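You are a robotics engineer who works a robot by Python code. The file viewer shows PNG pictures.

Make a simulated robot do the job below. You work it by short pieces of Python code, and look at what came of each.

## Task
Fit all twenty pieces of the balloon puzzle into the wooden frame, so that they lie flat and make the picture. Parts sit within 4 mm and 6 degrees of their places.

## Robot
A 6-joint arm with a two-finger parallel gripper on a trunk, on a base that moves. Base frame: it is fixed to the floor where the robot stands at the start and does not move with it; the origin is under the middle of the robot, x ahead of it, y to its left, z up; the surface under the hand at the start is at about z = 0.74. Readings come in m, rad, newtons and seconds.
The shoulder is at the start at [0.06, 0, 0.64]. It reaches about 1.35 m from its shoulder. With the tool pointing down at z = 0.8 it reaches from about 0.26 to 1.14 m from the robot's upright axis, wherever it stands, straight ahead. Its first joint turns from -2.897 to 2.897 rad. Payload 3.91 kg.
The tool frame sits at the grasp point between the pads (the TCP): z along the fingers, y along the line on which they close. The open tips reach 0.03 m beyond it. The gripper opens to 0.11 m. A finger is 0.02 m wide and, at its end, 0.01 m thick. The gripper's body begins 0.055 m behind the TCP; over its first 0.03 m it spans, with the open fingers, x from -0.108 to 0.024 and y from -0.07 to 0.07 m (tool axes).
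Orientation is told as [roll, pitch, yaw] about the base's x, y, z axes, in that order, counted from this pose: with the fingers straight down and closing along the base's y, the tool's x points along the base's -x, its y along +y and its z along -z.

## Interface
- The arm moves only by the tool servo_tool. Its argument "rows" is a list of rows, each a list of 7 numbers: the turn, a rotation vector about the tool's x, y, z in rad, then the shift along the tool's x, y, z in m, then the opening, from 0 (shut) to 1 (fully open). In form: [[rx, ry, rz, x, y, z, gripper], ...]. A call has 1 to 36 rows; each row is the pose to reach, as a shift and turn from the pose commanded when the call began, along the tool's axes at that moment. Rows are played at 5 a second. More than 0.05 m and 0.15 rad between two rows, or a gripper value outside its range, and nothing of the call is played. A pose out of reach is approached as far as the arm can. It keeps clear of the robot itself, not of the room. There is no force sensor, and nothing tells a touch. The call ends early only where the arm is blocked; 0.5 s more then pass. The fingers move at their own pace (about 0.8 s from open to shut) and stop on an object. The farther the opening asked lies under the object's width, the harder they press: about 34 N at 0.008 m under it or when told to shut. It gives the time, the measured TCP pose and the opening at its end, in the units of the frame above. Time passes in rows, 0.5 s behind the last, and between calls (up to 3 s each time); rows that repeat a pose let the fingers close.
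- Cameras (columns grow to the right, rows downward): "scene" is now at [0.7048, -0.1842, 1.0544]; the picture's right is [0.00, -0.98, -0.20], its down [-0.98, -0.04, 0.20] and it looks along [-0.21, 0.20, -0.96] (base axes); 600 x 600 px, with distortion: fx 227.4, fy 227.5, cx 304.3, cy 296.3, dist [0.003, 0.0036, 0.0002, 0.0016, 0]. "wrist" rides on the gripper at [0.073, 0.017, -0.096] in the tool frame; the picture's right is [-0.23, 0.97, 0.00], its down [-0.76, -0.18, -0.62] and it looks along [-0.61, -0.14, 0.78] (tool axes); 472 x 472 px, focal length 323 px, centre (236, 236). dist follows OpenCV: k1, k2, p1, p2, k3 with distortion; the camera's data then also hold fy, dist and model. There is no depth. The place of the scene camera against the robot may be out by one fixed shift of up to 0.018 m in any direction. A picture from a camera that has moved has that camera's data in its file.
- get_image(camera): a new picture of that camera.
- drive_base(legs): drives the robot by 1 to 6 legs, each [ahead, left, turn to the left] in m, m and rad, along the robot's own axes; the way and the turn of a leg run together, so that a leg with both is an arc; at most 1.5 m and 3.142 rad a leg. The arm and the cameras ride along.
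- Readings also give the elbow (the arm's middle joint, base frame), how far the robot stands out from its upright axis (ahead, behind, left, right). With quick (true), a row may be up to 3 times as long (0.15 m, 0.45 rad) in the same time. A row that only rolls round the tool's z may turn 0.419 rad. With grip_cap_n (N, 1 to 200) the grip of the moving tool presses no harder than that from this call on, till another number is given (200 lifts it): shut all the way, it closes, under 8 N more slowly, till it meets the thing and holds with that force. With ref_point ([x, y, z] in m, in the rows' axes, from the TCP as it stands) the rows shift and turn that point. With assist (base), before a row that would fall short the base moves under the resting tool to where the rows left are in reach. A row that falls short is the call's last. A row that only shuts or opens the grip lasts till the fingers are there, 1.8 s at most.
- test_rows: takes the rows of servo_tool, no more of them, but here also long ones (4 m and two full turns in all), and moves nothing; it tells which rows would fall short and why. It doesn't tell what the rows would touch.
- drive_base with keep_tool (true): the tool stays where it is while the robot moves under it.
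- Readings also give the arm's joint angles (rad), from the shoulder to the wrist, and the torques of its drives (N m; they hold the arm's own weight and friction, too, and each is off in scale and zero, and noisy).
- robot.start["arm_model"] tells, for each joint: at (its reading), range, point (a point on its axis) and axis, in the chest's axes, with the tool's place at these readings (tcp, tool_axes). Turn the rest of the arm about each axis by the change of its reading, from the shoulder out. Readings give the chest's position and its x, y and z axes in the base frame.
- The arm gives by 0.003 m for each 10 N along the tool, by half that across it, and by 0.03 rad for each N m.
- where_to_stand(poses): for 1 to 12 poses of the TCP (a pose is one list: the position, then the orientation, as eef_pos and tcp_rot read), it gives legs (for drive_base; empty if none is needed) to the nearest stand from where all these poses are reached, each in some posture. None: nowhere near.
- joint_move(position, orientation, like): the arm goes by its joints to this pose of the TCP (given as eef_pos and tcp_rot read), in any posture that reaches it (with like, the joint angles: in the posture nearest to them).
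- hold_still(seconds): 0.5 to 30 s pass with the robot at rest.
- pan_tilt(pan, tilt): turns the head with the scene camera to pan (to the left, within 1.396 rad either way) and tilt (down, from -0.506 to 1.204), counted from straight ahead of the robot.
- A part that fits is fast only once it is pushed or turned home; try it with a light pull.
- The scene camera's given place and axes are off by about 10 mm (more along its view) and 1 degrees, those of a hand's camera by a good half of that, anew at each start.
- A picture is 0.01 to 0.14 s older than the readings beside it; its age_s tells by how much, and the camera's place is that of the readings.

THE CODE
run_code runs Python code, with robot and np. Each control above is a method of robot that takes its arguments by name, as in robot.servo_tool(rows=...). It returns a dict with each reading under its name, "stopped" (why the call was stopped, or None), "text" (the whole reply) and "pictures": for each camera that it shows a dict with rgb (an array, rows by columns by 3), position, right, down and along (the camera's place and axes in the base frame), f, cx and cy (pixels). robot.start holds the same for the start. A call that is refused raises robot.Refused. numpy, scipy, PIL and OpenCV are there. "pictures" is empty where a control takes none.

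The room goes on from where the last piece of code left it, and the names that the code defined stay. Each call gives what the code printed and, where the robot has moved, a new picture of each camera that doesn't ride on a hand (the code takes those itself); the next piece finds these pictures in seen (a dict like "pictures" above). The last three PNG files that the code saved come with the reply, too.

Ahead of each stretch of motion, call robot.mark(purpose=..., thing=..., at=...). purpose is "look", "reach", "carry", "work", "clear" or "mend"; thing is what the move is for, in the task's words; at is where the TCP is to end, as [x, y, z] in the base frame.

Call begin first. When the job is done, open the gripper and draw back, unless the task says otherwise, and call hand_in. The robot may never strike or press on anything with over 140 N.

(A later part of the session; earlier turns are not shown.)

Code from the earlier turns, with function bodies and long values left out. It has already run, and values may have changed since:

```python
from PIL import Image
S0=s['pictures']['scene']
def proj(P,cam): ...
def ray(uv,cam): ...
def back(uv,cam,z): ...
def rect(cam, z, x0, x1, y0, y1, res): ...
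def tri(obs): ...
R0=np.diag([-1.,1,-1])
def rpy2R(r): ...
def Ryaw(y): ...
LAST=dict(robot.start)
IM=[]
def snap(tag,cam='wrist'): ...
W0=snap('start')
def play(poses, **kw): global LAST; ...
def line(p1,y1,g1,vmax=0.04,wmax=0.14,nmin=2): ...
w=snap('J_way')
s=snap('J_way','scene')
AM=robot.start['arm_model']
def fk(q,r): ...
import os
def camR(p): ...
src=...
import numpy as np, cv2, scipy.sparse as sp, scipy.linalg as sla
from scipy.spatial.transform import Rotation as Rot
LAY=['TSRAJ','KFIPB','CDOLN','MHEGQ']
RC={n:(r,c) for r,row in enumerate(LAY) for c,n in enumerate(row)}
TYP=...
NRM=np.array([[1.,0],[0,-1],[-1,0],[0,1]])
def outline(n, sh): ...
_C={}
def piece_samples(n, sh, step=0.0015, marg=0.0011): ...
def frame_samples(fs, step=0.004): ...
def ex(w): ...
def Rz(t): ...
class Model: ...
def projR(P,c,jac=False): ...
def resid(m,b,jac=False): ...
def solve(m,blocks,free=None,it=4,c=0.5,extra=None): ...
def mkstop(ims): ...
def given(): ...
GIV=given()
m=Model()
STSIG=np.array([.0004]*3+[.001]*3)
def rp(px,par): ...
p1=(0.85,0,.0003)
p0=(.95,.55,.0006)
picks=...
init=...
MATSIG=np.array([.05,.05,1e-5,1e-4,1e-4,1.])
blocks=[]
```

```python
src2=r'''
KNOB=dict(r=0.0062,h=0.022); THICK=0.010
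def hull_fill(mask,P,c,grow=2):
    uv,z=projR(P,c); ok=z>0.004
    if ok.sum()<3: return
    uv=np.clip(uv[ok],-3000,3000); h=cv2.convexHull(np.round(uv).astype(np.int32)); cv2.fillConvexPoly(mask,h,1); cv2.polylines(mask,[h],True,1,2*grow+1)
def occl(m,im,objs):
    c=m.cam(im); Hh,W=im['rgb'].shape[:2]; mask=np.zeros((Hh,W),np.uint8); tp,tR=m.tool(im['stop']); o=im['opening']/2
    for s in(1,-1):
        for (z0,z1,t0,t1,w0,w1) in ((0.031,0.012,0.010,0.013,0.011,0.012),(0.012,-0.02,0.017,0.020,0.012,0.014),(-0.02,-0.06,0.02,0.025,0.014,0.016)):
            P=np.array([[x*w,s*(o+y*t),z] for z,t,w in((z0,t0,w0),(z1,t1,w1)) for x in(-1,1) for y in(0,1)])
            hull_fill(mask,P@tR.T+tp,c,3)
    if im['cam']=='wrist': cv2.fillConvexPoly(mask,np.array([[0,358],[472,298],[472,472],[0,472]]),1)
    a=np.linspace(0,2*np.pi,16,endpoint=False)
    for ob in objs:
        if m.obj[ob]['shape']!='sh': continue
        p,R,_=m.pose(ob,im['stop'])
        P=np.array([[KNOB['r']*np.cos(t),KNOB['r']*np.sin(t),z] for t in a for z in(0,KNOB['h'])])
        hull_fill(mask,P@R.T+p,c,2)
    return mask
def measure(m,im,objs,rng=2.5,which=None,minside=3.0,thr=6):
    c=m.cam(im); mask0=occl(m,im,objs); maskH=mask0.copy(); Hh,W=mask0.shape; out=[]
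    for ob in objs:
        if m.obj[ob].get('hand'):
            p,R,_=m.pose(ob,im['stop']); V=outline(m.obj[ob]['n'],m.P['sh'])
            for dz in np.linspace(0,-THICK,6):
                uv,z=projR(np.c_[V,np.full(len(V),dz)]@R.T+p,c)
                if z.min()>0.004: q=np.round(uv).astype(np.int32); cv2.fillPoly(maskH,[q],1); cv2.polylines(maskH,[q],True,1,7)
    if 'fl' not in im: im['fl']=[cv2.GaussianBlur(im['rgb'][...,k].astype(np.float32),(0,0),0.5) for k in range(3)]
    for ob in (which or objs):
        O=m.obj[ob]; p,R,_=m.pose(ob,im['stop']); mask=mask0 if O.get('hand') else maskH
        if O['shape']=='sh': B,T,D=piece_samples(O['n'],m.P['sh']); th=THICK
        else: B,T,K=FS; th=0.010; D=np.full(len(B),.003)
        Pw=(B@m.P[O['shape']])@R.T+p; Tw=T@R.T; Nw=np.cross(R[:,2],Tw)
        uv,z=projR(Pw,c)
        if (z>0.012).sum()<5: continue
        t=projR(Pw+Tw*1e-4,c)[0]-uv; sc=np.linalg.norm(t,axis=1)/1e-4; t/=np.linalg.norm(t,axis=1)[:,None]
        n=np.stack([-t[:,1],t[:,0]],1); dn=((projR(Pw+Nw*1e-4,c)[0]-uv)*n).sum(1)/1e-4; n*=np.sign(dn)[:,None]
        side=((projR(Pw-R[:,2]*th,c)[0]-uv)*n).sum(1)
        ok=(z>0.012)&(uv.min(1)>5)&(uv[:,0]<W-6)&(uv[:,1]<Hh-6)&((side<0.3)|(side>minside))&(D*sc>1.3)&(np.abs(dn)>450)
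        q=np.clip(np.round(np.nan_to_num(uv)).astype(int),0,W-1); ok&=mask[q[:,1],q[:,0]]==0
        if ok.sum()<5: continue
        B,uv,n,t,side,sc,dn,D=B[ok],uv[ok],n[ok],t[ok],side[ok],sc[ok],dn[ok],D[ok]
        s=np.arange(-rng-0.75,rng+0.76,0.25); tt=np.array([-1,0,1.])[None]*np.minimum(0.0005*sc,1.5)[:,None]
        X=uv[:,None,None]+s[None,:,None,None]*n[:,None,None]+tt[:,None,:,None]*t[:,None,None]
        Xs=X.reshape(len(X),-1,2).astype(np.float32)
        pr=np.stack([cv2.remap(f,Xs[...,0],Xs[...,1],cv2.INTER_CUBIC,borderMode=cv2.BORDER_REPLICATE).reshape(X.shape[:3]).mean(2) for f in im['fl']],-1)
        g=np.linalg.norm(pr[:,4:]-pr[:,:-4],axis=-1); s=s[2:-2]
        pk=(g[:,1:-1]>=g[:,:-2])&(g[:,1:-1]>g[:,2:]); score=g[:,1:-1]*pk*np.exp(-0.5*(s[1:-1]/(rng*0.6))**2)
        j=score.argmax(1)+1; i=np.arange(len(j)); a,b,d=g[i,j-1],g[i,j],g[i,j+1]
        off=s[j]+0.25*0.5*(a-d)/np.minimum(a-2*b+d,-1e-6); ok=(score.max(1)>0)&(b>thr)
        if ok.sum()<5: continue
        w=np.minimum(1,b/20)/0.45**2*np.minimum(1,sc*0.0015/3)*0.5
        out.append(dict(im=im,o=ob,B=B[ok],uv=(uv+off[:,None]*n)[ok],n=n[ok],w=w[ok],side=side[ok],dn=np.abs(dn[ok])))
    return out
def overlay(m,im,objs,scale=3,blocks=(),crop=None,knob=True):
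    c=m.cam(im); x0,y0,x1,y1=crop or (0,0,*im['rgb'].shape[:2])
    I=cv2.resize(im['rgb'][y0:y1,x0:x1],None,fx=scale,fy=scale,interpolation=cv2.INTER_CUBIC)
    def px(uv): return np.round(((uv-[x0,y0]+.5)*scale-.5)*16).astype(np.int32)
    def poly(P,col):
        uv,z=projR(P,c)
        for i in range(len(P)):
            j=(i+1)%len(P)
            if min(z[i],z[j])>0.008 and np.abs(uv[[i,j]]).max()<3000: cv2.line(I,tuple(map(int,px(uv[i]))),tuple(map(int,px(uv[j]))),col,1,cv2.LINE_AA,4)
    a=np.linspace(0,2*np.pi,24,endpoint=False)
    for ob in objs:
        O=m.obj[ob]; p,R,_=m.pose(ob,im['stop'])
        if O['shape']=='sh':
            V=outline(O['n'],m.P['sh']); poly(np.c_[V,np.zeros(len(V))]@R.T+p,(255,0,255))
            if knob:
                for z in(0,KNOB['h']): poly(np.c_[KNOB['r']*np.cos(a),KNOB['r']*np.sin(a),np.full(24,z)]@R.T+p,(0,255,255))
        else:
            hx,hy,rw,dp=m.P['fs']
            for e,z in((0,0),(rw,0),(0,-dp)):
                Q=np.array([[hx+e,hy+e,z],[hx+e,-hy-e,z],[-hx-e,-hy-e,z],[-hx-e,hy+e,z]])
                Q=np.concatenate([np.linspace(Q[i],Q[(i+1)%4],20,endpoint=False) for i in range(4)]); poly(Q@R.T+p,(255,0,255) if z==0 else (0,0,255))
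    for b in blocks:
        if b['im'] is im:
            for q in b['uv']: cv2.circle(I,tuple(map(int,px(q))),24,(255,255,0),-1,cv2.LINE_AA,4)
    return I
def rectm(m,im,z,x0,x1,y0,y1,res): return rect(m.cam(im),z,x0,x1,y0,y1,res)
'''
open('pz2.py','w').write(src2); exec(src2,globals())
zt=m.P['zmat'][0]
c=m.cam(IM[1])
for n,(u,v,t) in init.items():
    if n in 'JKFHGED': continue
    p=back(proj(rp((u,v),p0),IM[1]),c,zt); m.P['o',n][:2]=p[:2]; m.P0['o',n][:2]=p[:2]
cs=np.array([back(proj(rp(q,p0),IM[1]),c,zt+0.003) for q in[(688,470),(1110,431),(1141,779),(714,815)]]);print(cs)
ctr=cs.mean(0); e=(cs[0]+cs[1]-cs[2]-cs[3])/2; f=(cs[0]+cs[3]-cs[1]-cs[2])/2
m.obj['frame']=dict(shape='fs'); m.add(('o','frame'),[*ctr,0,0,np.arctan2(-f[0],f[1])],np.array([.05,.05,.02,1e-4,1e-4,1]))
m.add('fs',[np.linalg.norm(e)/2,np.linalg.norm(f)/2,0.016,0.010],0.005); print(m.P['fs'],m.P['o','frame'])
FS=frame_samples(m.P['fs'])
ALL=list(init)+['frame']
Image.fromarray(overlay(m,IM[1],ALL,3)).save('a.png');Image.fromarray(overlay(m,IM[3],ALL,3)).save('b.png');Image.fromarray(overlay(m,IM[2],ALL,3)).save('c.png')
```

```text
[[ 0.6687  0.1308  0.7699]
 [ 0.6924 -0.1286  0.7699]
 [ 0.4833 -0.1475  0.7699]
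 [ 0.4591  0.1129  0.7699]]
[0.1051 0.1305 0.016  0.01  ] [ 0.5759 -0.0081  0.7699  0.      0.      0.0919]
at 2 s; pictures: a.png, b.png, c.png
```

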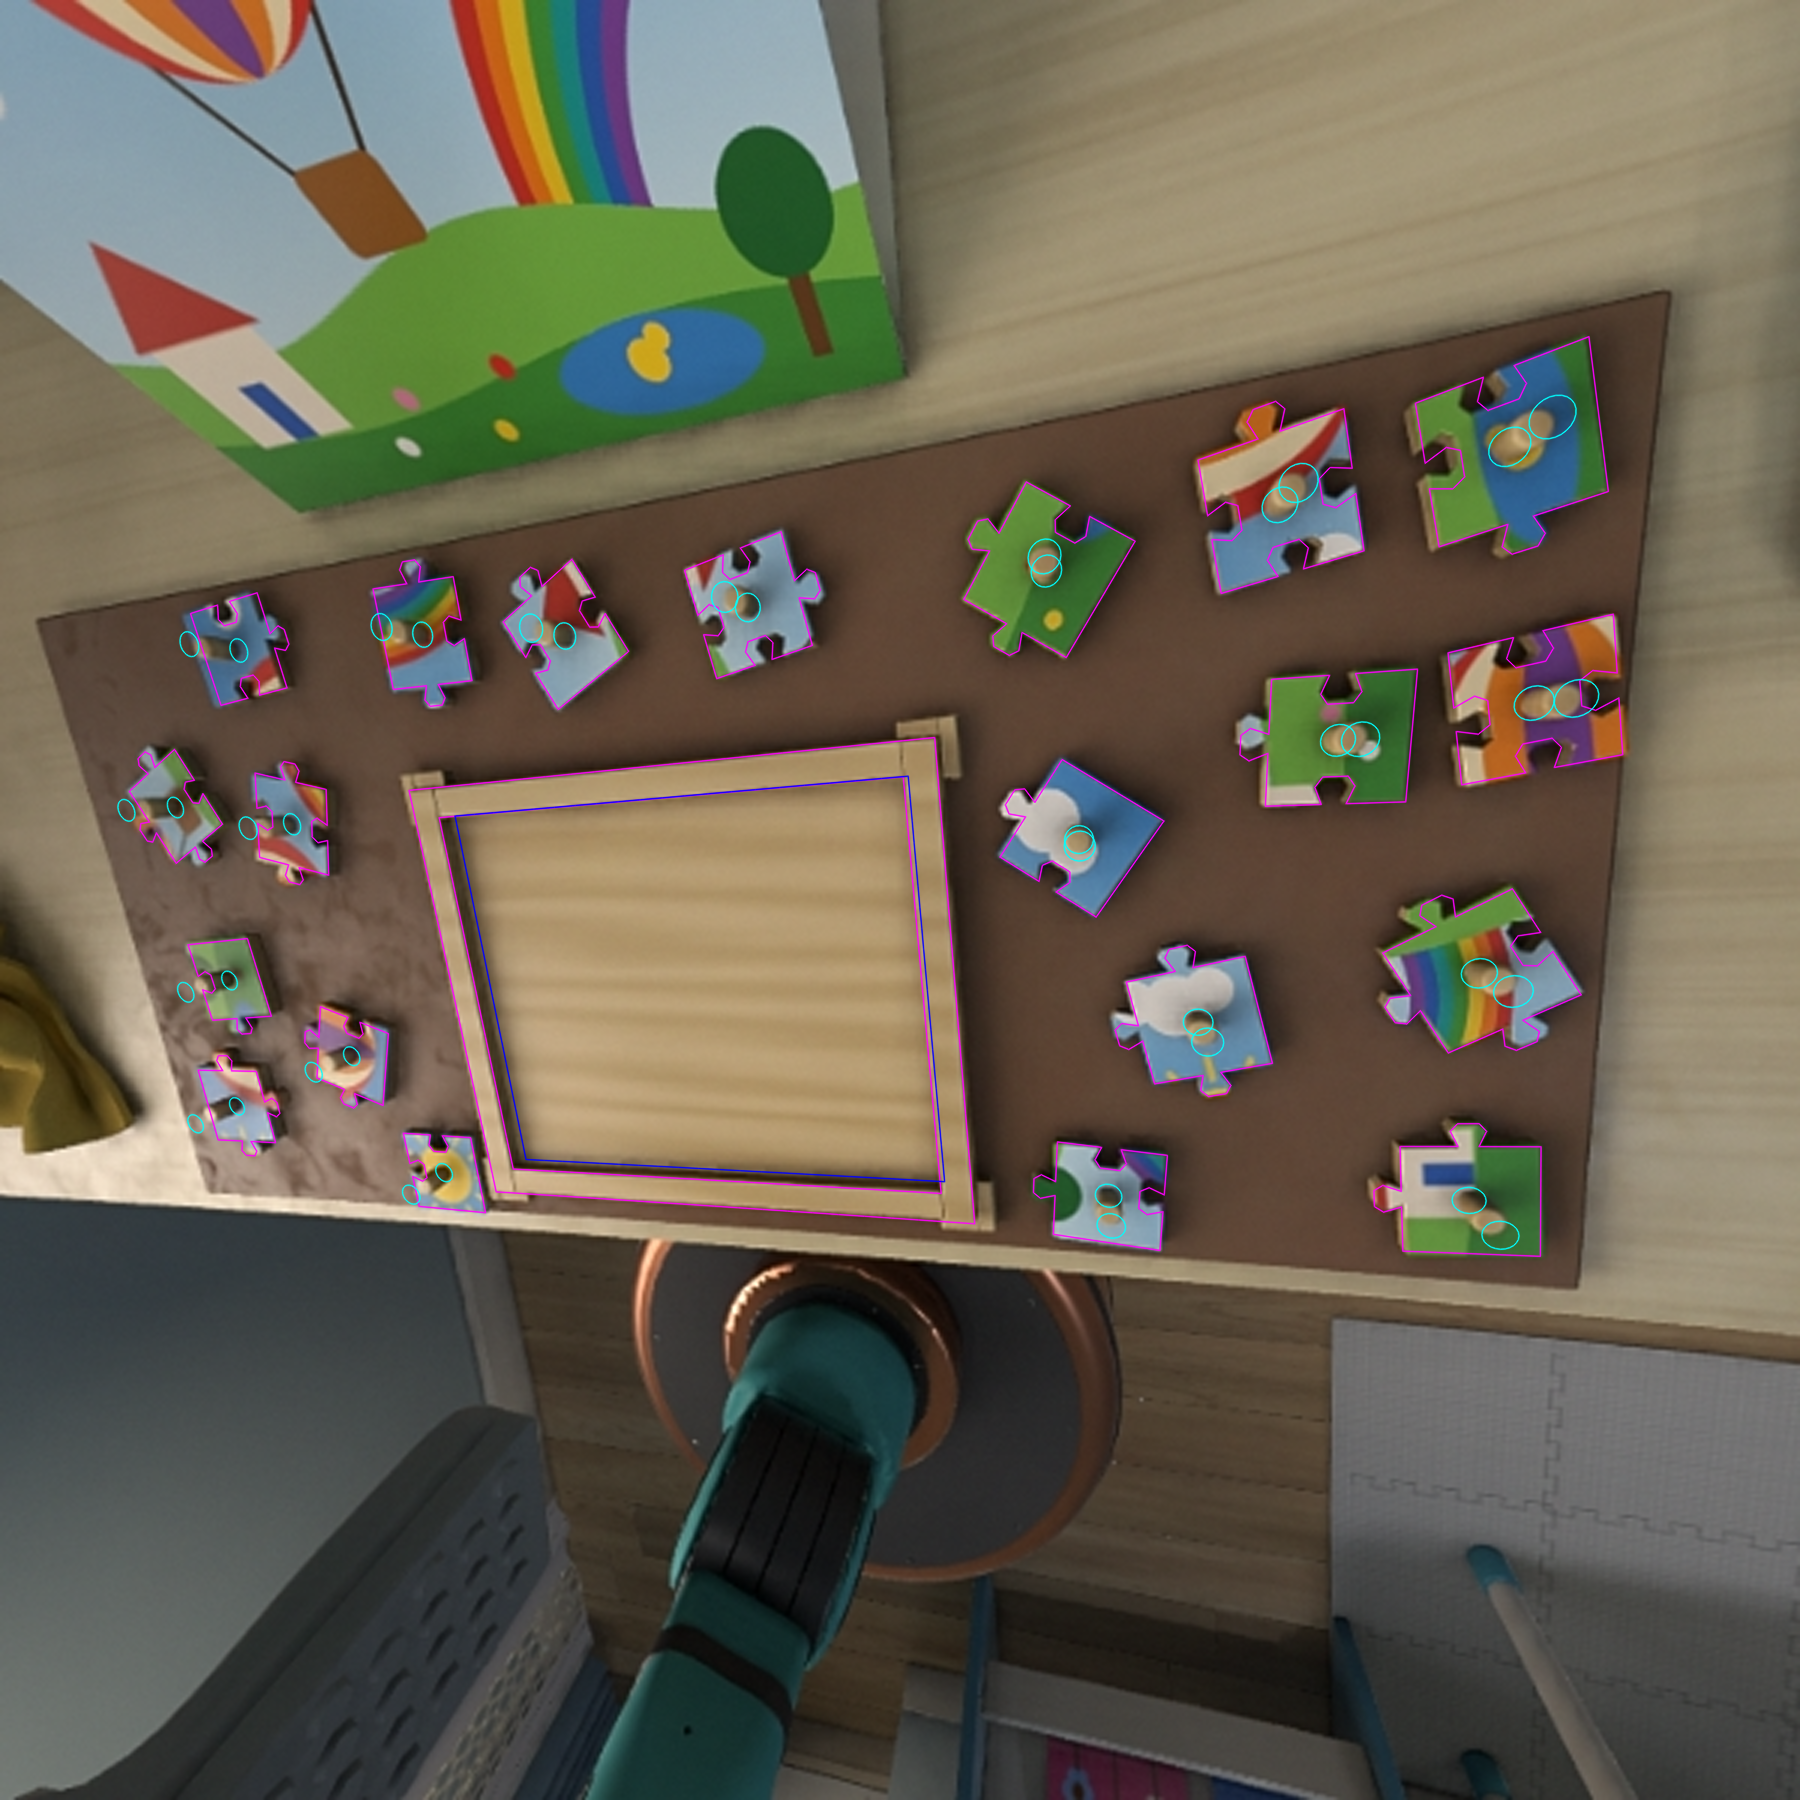

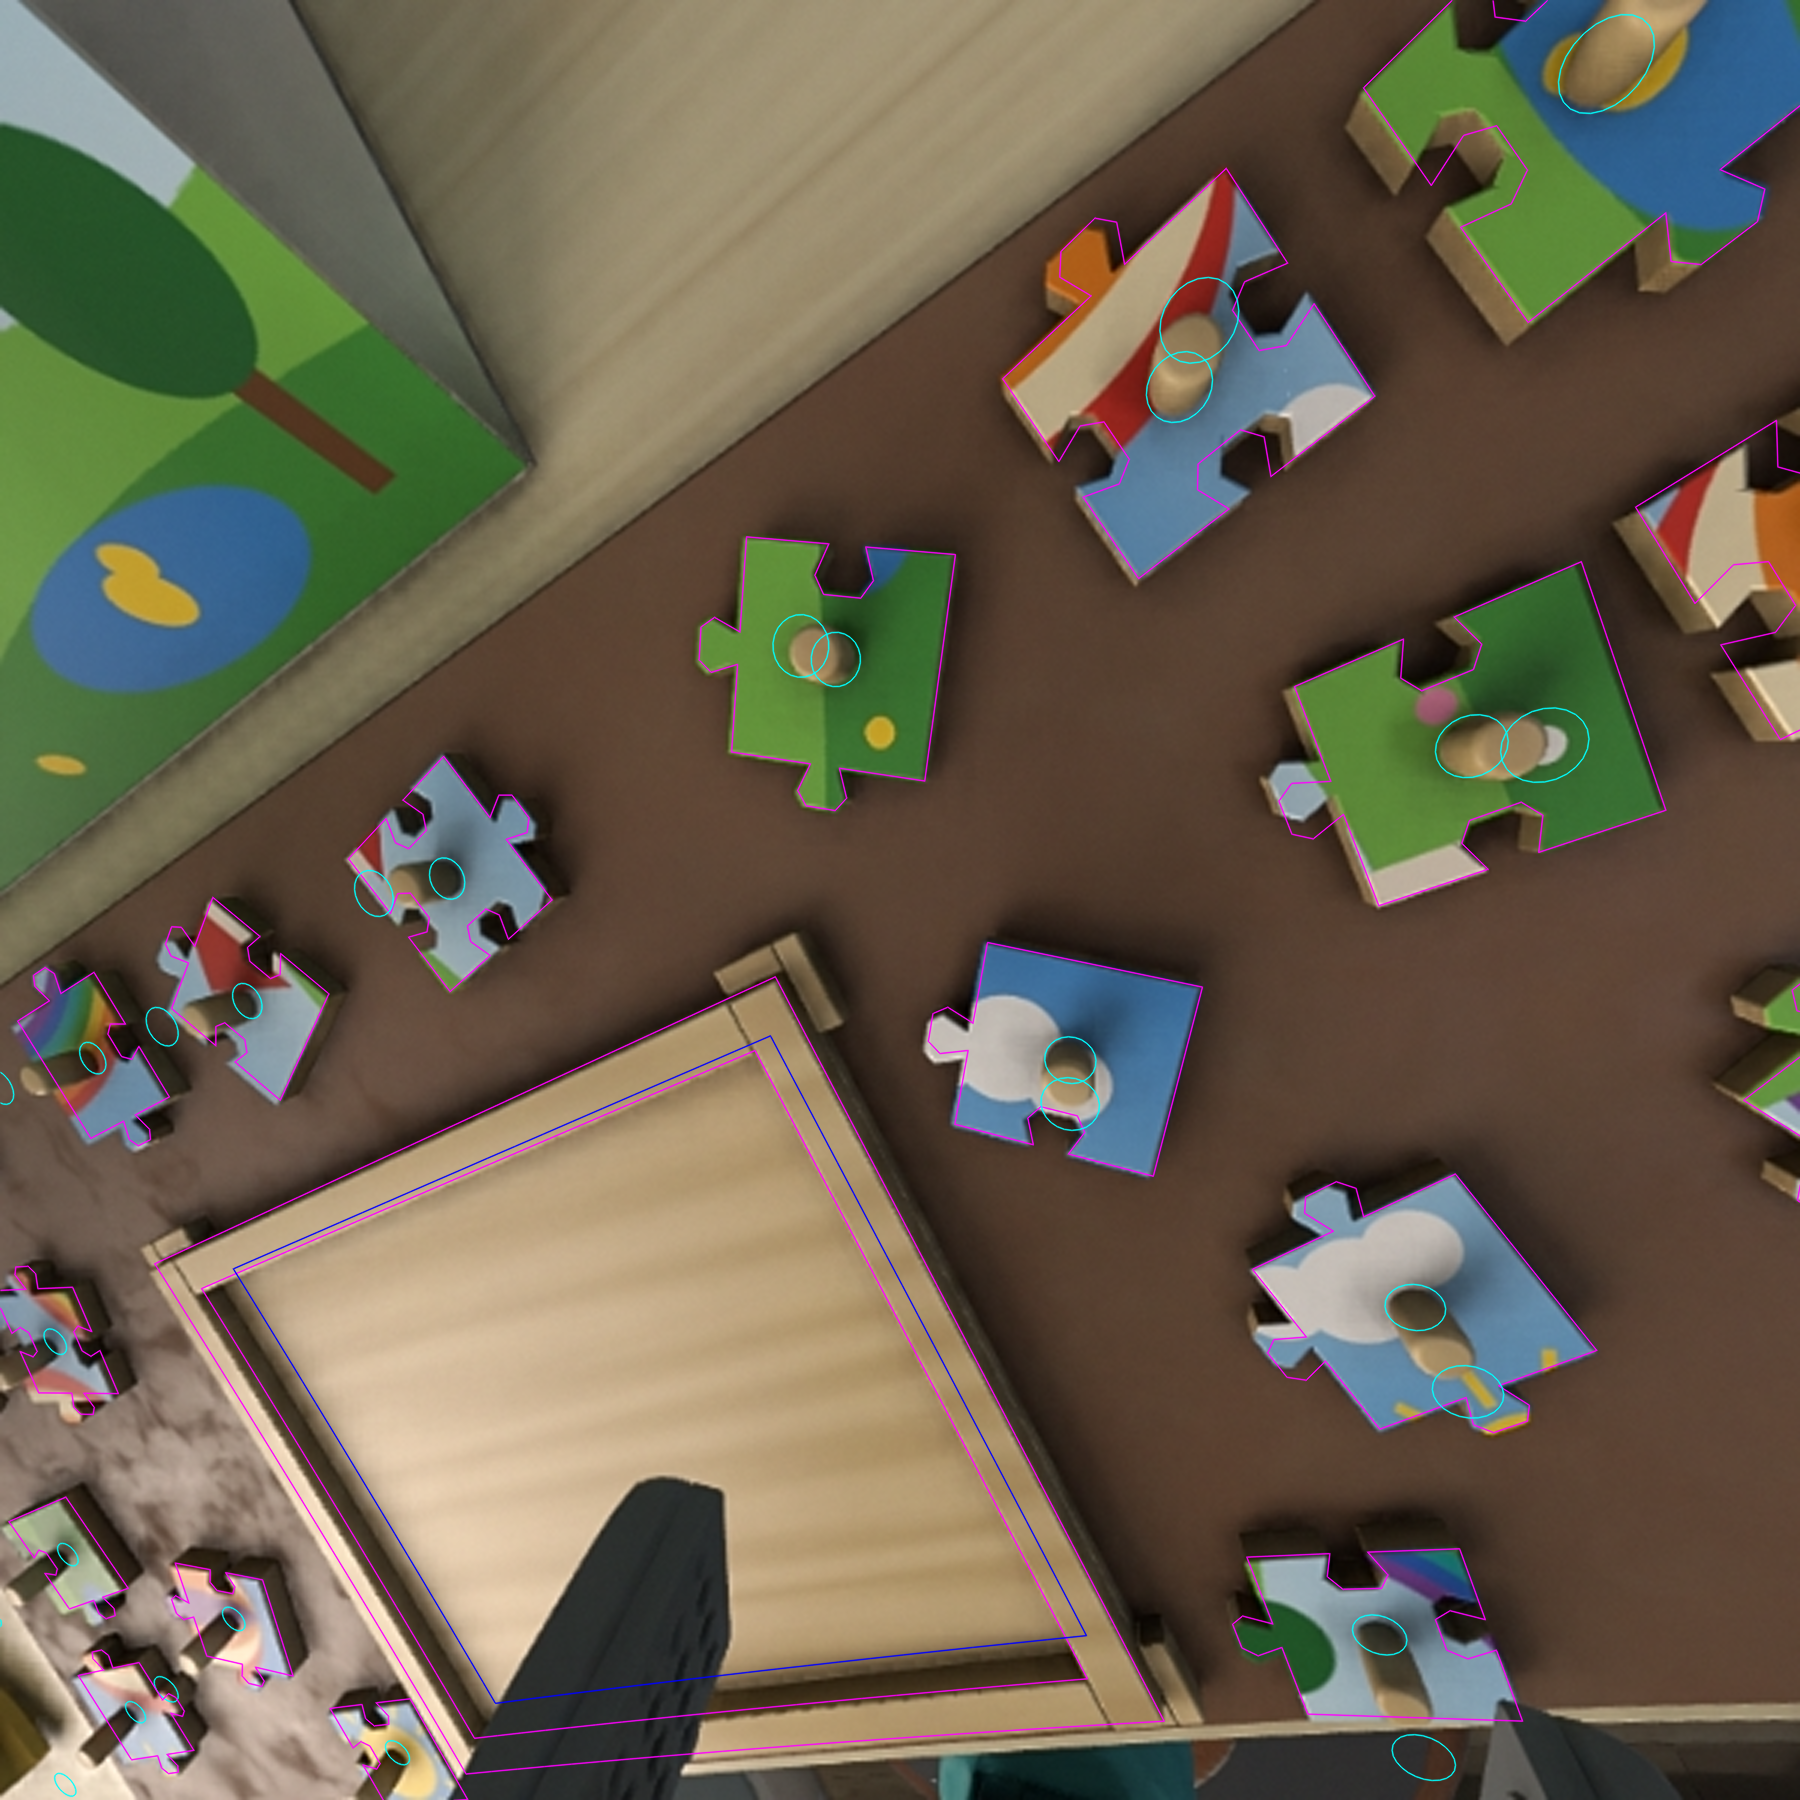

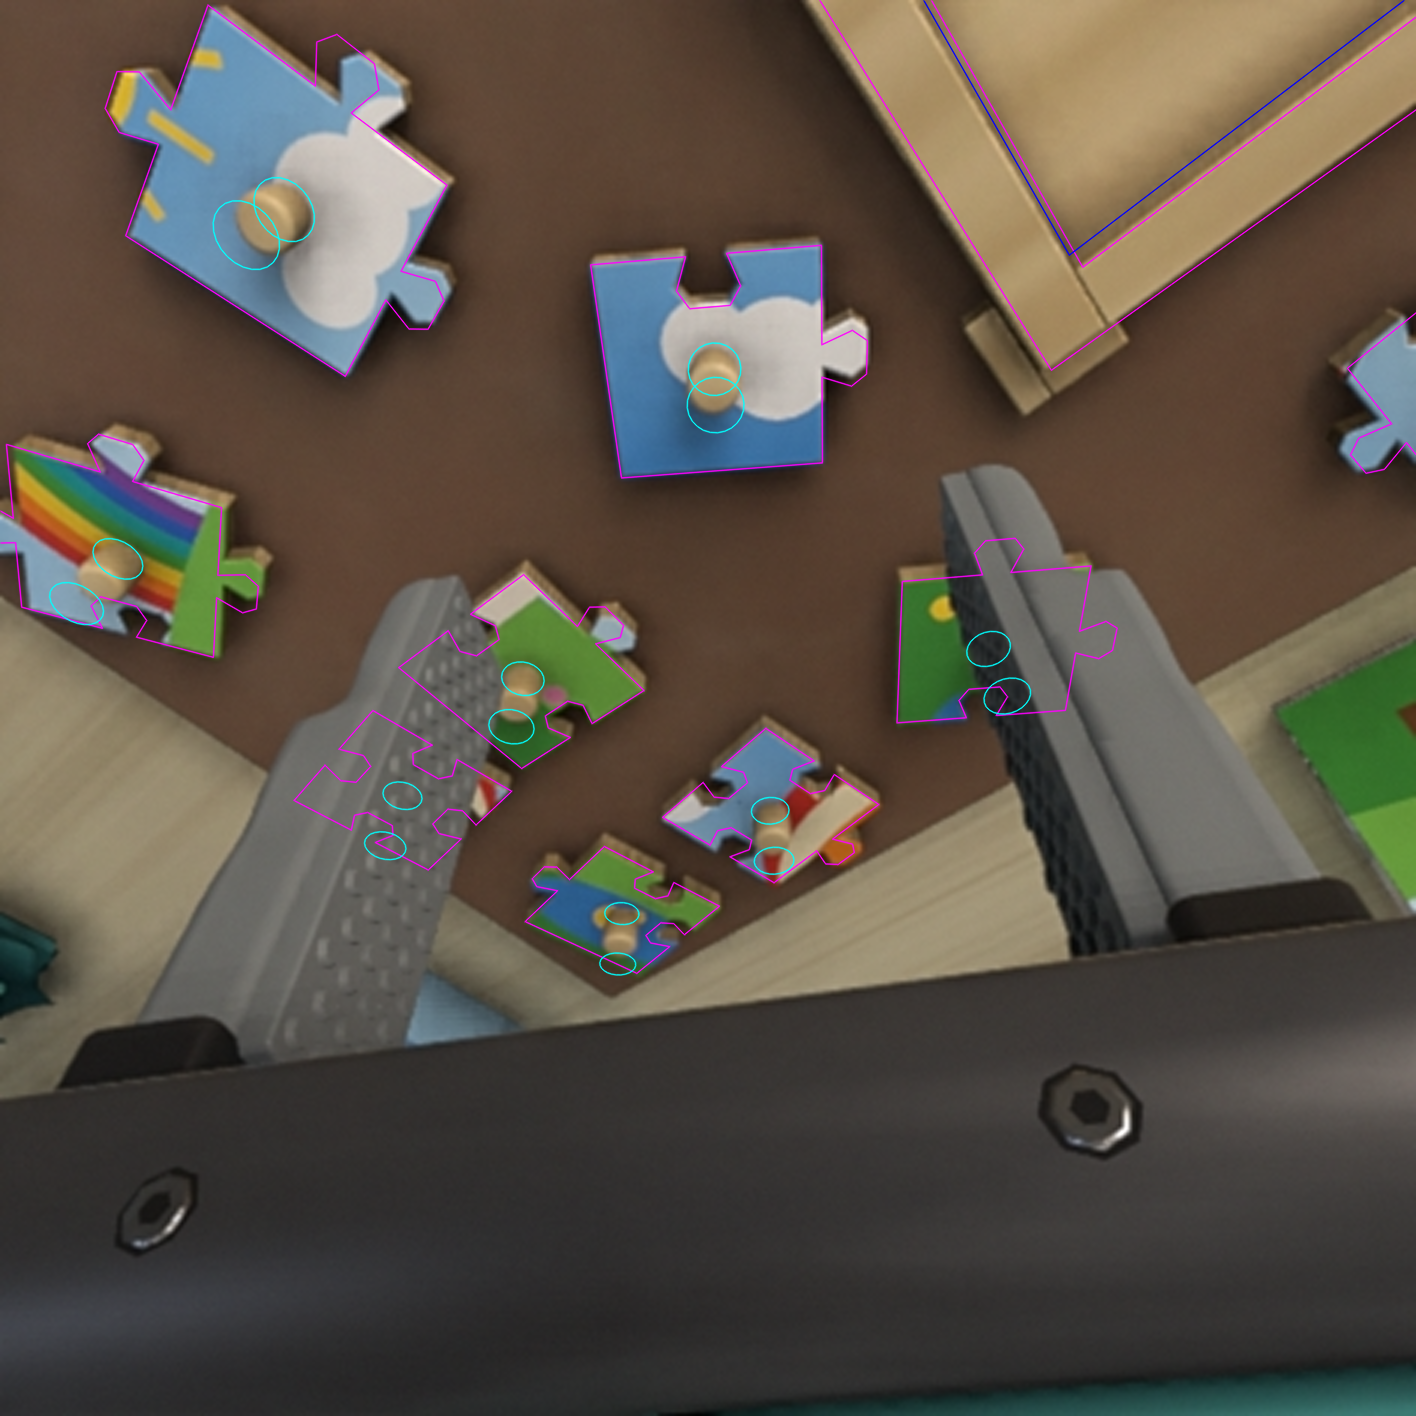

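```python
src3=r'''
NS=43
def jidx(n,s):
    r,c=RC[n]
    if s==1: return 12+r*4+c
    if s==3: return 12+r*4+c-1
    if s==2: return 28+r*5+c
    return 28+(r-1)*5+c
def outline(n,sh):
    ty=TYP[n]; hs=[sh[1] if t==0 else sh[0] for t in ty]; V=[]
    for s in range(4):
        N=NRM[s]; T=NRM[(s+1)%4]
        V.append(N*hs[s]-T*hs[s-1])
        if ty[s]:
            nn,w,t,d1,d2=sh[2:7] if ty[s]>0 else sh[7:12]; k=ty[s]; o=np.abs(T)*sh[jidx(n,s)]
            for tt,dd in((-nn,0),(-w,d1),(-t,d2),(t,d2),(w,d1),(nn,0)): V.append(N*(hs[s]+k*dd)+T*tt+o)
    return np.array(V)
_C={}
def piece_samples(n,sh,step=0.0015,marg=0.0011):
    if n in _C: return _C[n]
    VB=np.stack([outline(n,e) for e in np.eye(NS)],-1); V=VB@sh; B=[];Tn=[];D=[]
    for i in range(len(V)):
        j=(i+1)%len(V); L=np.linalg.norm(V[j]-V[i]); m=max(1,int((L-2*marg)/step)+1)
        for f in (np.linspace(marg/L,1-marg/L,m) if m>1 else [0.5]):
            B.append(np.vstack([VB[i]*(1-f)+VB[j]*f,np.zeros((1,NS))])); Tn.append([*((V[j]-V[i])/L),0]); D.append(min(f,1-f)*L)
    _C[n]=(np.array(B),np.array(Tn),np.array(D)); return _C[n]
def edge_score(m,im,ob,Pl,Tl,mask):
    c=m.cam(im); p,R,_=m.pose(ob,im['stop']); Pw=Pl@R.T+p; uv,z=projR(Pw,c); W=mask.shape[0]
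    t=projR(Pw+(Tl@R.T)*1e-4,c)[0]-uv; t/=np.linalg.norm(t,axis=1)[:,None]; n=np.stack([-t[:,1],t[:,0]],1)
    ok=(z>0.012)&(uv.min(1)>3)&(uv.max(1)<W-4); q=np.clip(np.round(uv).astype(int),0,W-1); ok&=mask[q[:,1],q[:,0]]==0
    X=np.stack([uv+.7*n,uv-.7*n]).astype(np.float32)
    v=np.stack([cv2.remap(f,X[...,0],X[...,1],cv2.INTER_LINEAR) for f in im['fl']],-1)
    return np.sqrt(np.linalg.norm(v[0]-v[1],axis=-1))*ok,ok
'''
open('pz3.py','w').write(src3); exec(src3,globals())
KNOB=dict(r=0.0057,h=0.013)
m.add('sh',np.r_[m.P['sh'],np.zeros(31)],np.r_[[.003]*12,[.005]*31]); m.P['sh'][1]=m.P['sh'][0]
BIG=np.hstack
# first the straight parts only
def straight(bl):
    out=[]
    for b in bl:
        if m.obj[b['o']]['shape']=='sh':
            P=b['B']@m.P['sh']; ok=(np.abs(b['B'][:,:,2:12][:,:,[1,2,3,4,6,7,8,9]]).sum((1,2))<1e-9)&((np.abs(P[:,:2]).min(1)>0.011)|(np.abs(b['B'][:,:,12:]).sum((1,2))<1e-9))
            if ok.sum()<4: continue
            b={k:(v[ok] if isinstance(v,np.ndarray) else v) for k,v in b.items()}
        out.append(b)
    return out
for rng in(3,2.5,2):
    bl=straight(sum([measure(m,im,ALL,rng) for im in IM],[])); print(solve(m,bl,it=3))
res={}
masks=[occl(m,im,ALL) for im in IM]
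offs=np.arange(-0.007,0.0071,0.00025)
for n in init:
    B,T,D=piece_samples(n,m.P['sh'])
    for s in range(4):
        if not TYP[n][s]: continue
        j=jidx(n,s); sel=np.abs(B[:,:,j]).sum(1)>0.999; sc=[]
        for o in offs:
            sh=m.P['sh'].copy(); sh[j]=o; a=b=0
            for im,mk in zip(IM,masks):
                v,ok=edge_score(m,im,n,B[sel]@sh,T[sel],mk); a+=v.sum(); b+=ok.sum()
            sc.append(a/(b+2))
        res.setdefault(j,[]).append((n,s,np.array(sc)))
for j in sorted(res):
    tot=sum(x[2] for x in res[j]); m.P['sh'][j]=offs[tot.argmax()]
    print(j,[(n,s,round(offs[x.argmax()]*1e3,2)) for n,s,x in res[j]],round(m.P['sh'][j]*1e3,2))
_C.clear()
for rng in(2.5,2,2):
    bl=sum([measure(m,im,ALL,rng) for im in IM],[]); print(solve(m,bl,it=3))
for k in ('sh','zmat','fs',('o','frame'),('cam','wrist'),('cam','scene'),('st','start'),('st','J_way'),('o','J')): print(k,m.P[k]*1e3,'\n   sd',m.SD[k]*1e3)
Image.fromarray(overlay(m,IM[3],ALL,3)).save('b.png');Image.fromarray(overlay(m,IM[2],ALL,5,crop=(0,0,400,330))).save('c.png')
```

```text
(3572, 0.26237814125311487)
(3468, 0.2485574432832803)
(3546, 0.24730129435910458)
12 [('S', 3, np.float64(-6.75)), ('T', 1, np.float64(1.25))] -7.0
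13 [('R', 3, np.float64(2.25)), ('S', 1, np.float64(0.75))] 1.75
14 [('A', 3, np.float64(0.5)), ('R', 1, np.float64(-0.75))] 0.25
15 [('A', 1, np.float64(-2.25)), ('J', 3, np.float64(-2.5))] -2.5
16 [('F', 3, np.float64(-5.25)), ('K', 1, np.float64(-5.25))] -5.25
17 [('F', 1, np.float64(2.5)), ('I', 3, np.float64(2.75))] 2.5
18 [('I', 1, np.float64(5.0)), ('P', 3, np.float64(5.0))] 5.0
19 [('B', 3, np.float64(0.0)), ('P', 1, np.float64(-0.25))] -0.25
20 [('C', 1, np.float64(5.0)), ('D', 3, np.float64(5.0))] 5.0
21 [('D', 1, np.float64(5.0)), ('O', 3, np.float64(3.25))] 4.5
22 [('L', 3, np.float64(-4.75)), ('O', 1, np.float64(-6.5))] -5.25
23 [('L', 1, np.float64(-0.75)), ('N', 3, np.float64(-0.25))] -0.5
24 [('H', 3, np.float64(0.25)), ('M', 1, np.float64(1.25))] 0.75
25 [('E', 3, np.float64(0.0)), ('H', 1, np.float64(0.25))] 0.0
26 [('E', 1, np.float64(0.0)), ('G', 3, np.float64(-0.25))] -0.25
27 [('G', 1, np.float64(5.5)), ('Q', 3, np.float64(7.0))] 7.0
28 [('K', 0, np.float64(-0.25)), ('T', 2, np.float64(-3.25))] -1.0
29 [('F', 0, np.float64(-2.75)), ('S', 2, np.float64(-2.0))] -2.5
30 [('I', 0, np.float64(0.25)), ('R', 2, np.float64(2.25))] 2.0
31 [('A', 2, np.float64(-4.75)), ('P', 0, np.float64(-5.0))] -5.0
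32 [('B', 0, np.float64(0.0)), ('J', 2, np.float64(0.0))] 0.0
33 [('C', 0, np.float64(-2.0)), ('K', 2, np.float64(-2.5))] -2.5
34 [('D', 0, np.float64(-2.5)), ('F', 2, np.float64(-2.75))] -2.5
35 [('I', 2, np.float64(-5.5)), ('O', 0, np.float64(-6.25))] -5.5
36 [('L', 0, np.float64(1.75)), ('P', 2, np.float64(2.75))] 2.5
37 [('B', 2, np.float64(4.75)), ('N', 0, np.float64(4.75))] 4.75
38 [('C', 2, np.float64(-3.0)), ('M', 0, np.float64(-2.75))] -2.75
39 [('D', 2, np.float64(-4.75)), ('H', 0, np.float64(-5.0))] -4.75
40 [('E', 0, np.float64(0.0)), ('O', 2, np.float64(-0.5))] 0.0
41 [('G', 0, np.float64(-5.25)), ('L', 2, np.float64(-4.5))] -4.5
42 [('N', 2, np.float64(0.25)), ('Q', 0, np.float64(-2.5))] -2.5
(5364, 0.2608307088776435)
(5352, 0.2538472362205006)
(5352, 0.25462616541153554)
sh [25.4051 25.2907  3.6937  6.8293  4.093   7.204  10.3521  4.558   7.3861  4.6711  6.5643 10.3833 -5.3015  2.373   0.0199 -2.5218 -4.9542  2.5708  5.0729
 -0.2103  5.0134  4.762  -4.7795 -0.0213 -0.0617 -0.0843 -0.1314  5.556  -0.1086 -2.5318  2.2943 -4.4536 -0.0036 -2.4706 -2.5405 -5.045   2.2182  4.9163
 -2.8857 -4.9176 -0.0322 -4.648   0.1075] 
   sd [0.0994 0.1077 0.1109 0.1077 0.2244 0.2202 0.0817 0.1092 0.1009 0.1784 0.1713 0.0754 1.4058 1.1777 1.1315 0.172  0.1165 0.1462 0.1964 0.5832 0.3248 0.5085
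 0.4866 0.2339 0.147  0.1286 0.1238 0.1835 0.1634 0.1932 0.4706 1.3352 0.1678 0.1517 0.1301 0.1696 0.4984 0.2507 0.4735 0.1879 0.2661 0.1419 0.3976]
zmat [767.3186] 
   sd [3.8811]
fs [103.7119 129.9168  15.3617  10.    ] 
   sd [0.4129 0.5244 0.1109 5.    ]
('o', 'frame') [576.6813  -9.28   771.6494   0.0059   0.0085  94.7462] 
   sd [2.4181 1.9012 3.8788 0.0997 0.0998 7.0775]
('cam', 'wrist') [ -0.46     7.2741   2.2921   3.14   -13.1872  -2.8441] 
   sd [1.6586 1.6463 3.7294 1.0558 1.123  6.9788]
('cam', 'scene') [  2.2153 -15.6448 -22.0623 -10.9058 -12.0839  -2.5807] 
   sd [1.6024 1.621  3.7364 0.9662 0.9971 6.9977]
('st', 'start') [-0.1404  0.0445 -0.0263  0.4529  0.8874  0.2583] 
   sd [0.3865 0.3868 0.3946 0.7635 0.8034 0.7218]
('st', 'J_way') [ 0.1395 -0.0378  0.0187 -0.907  -0.8624 -0.2477] 
   sd [0.3865 0.3868 0.394  0.7549 0.8035 0.722 ]
('o', 'J') [ 666.5019 -206.3228    0.0012    0.0004    0.0001 -531.4109] 
   sd [1.5642 1.5585 0.01   0.1    0.1    7.3876]
at 2 s; pictures: b.png, c.png
```

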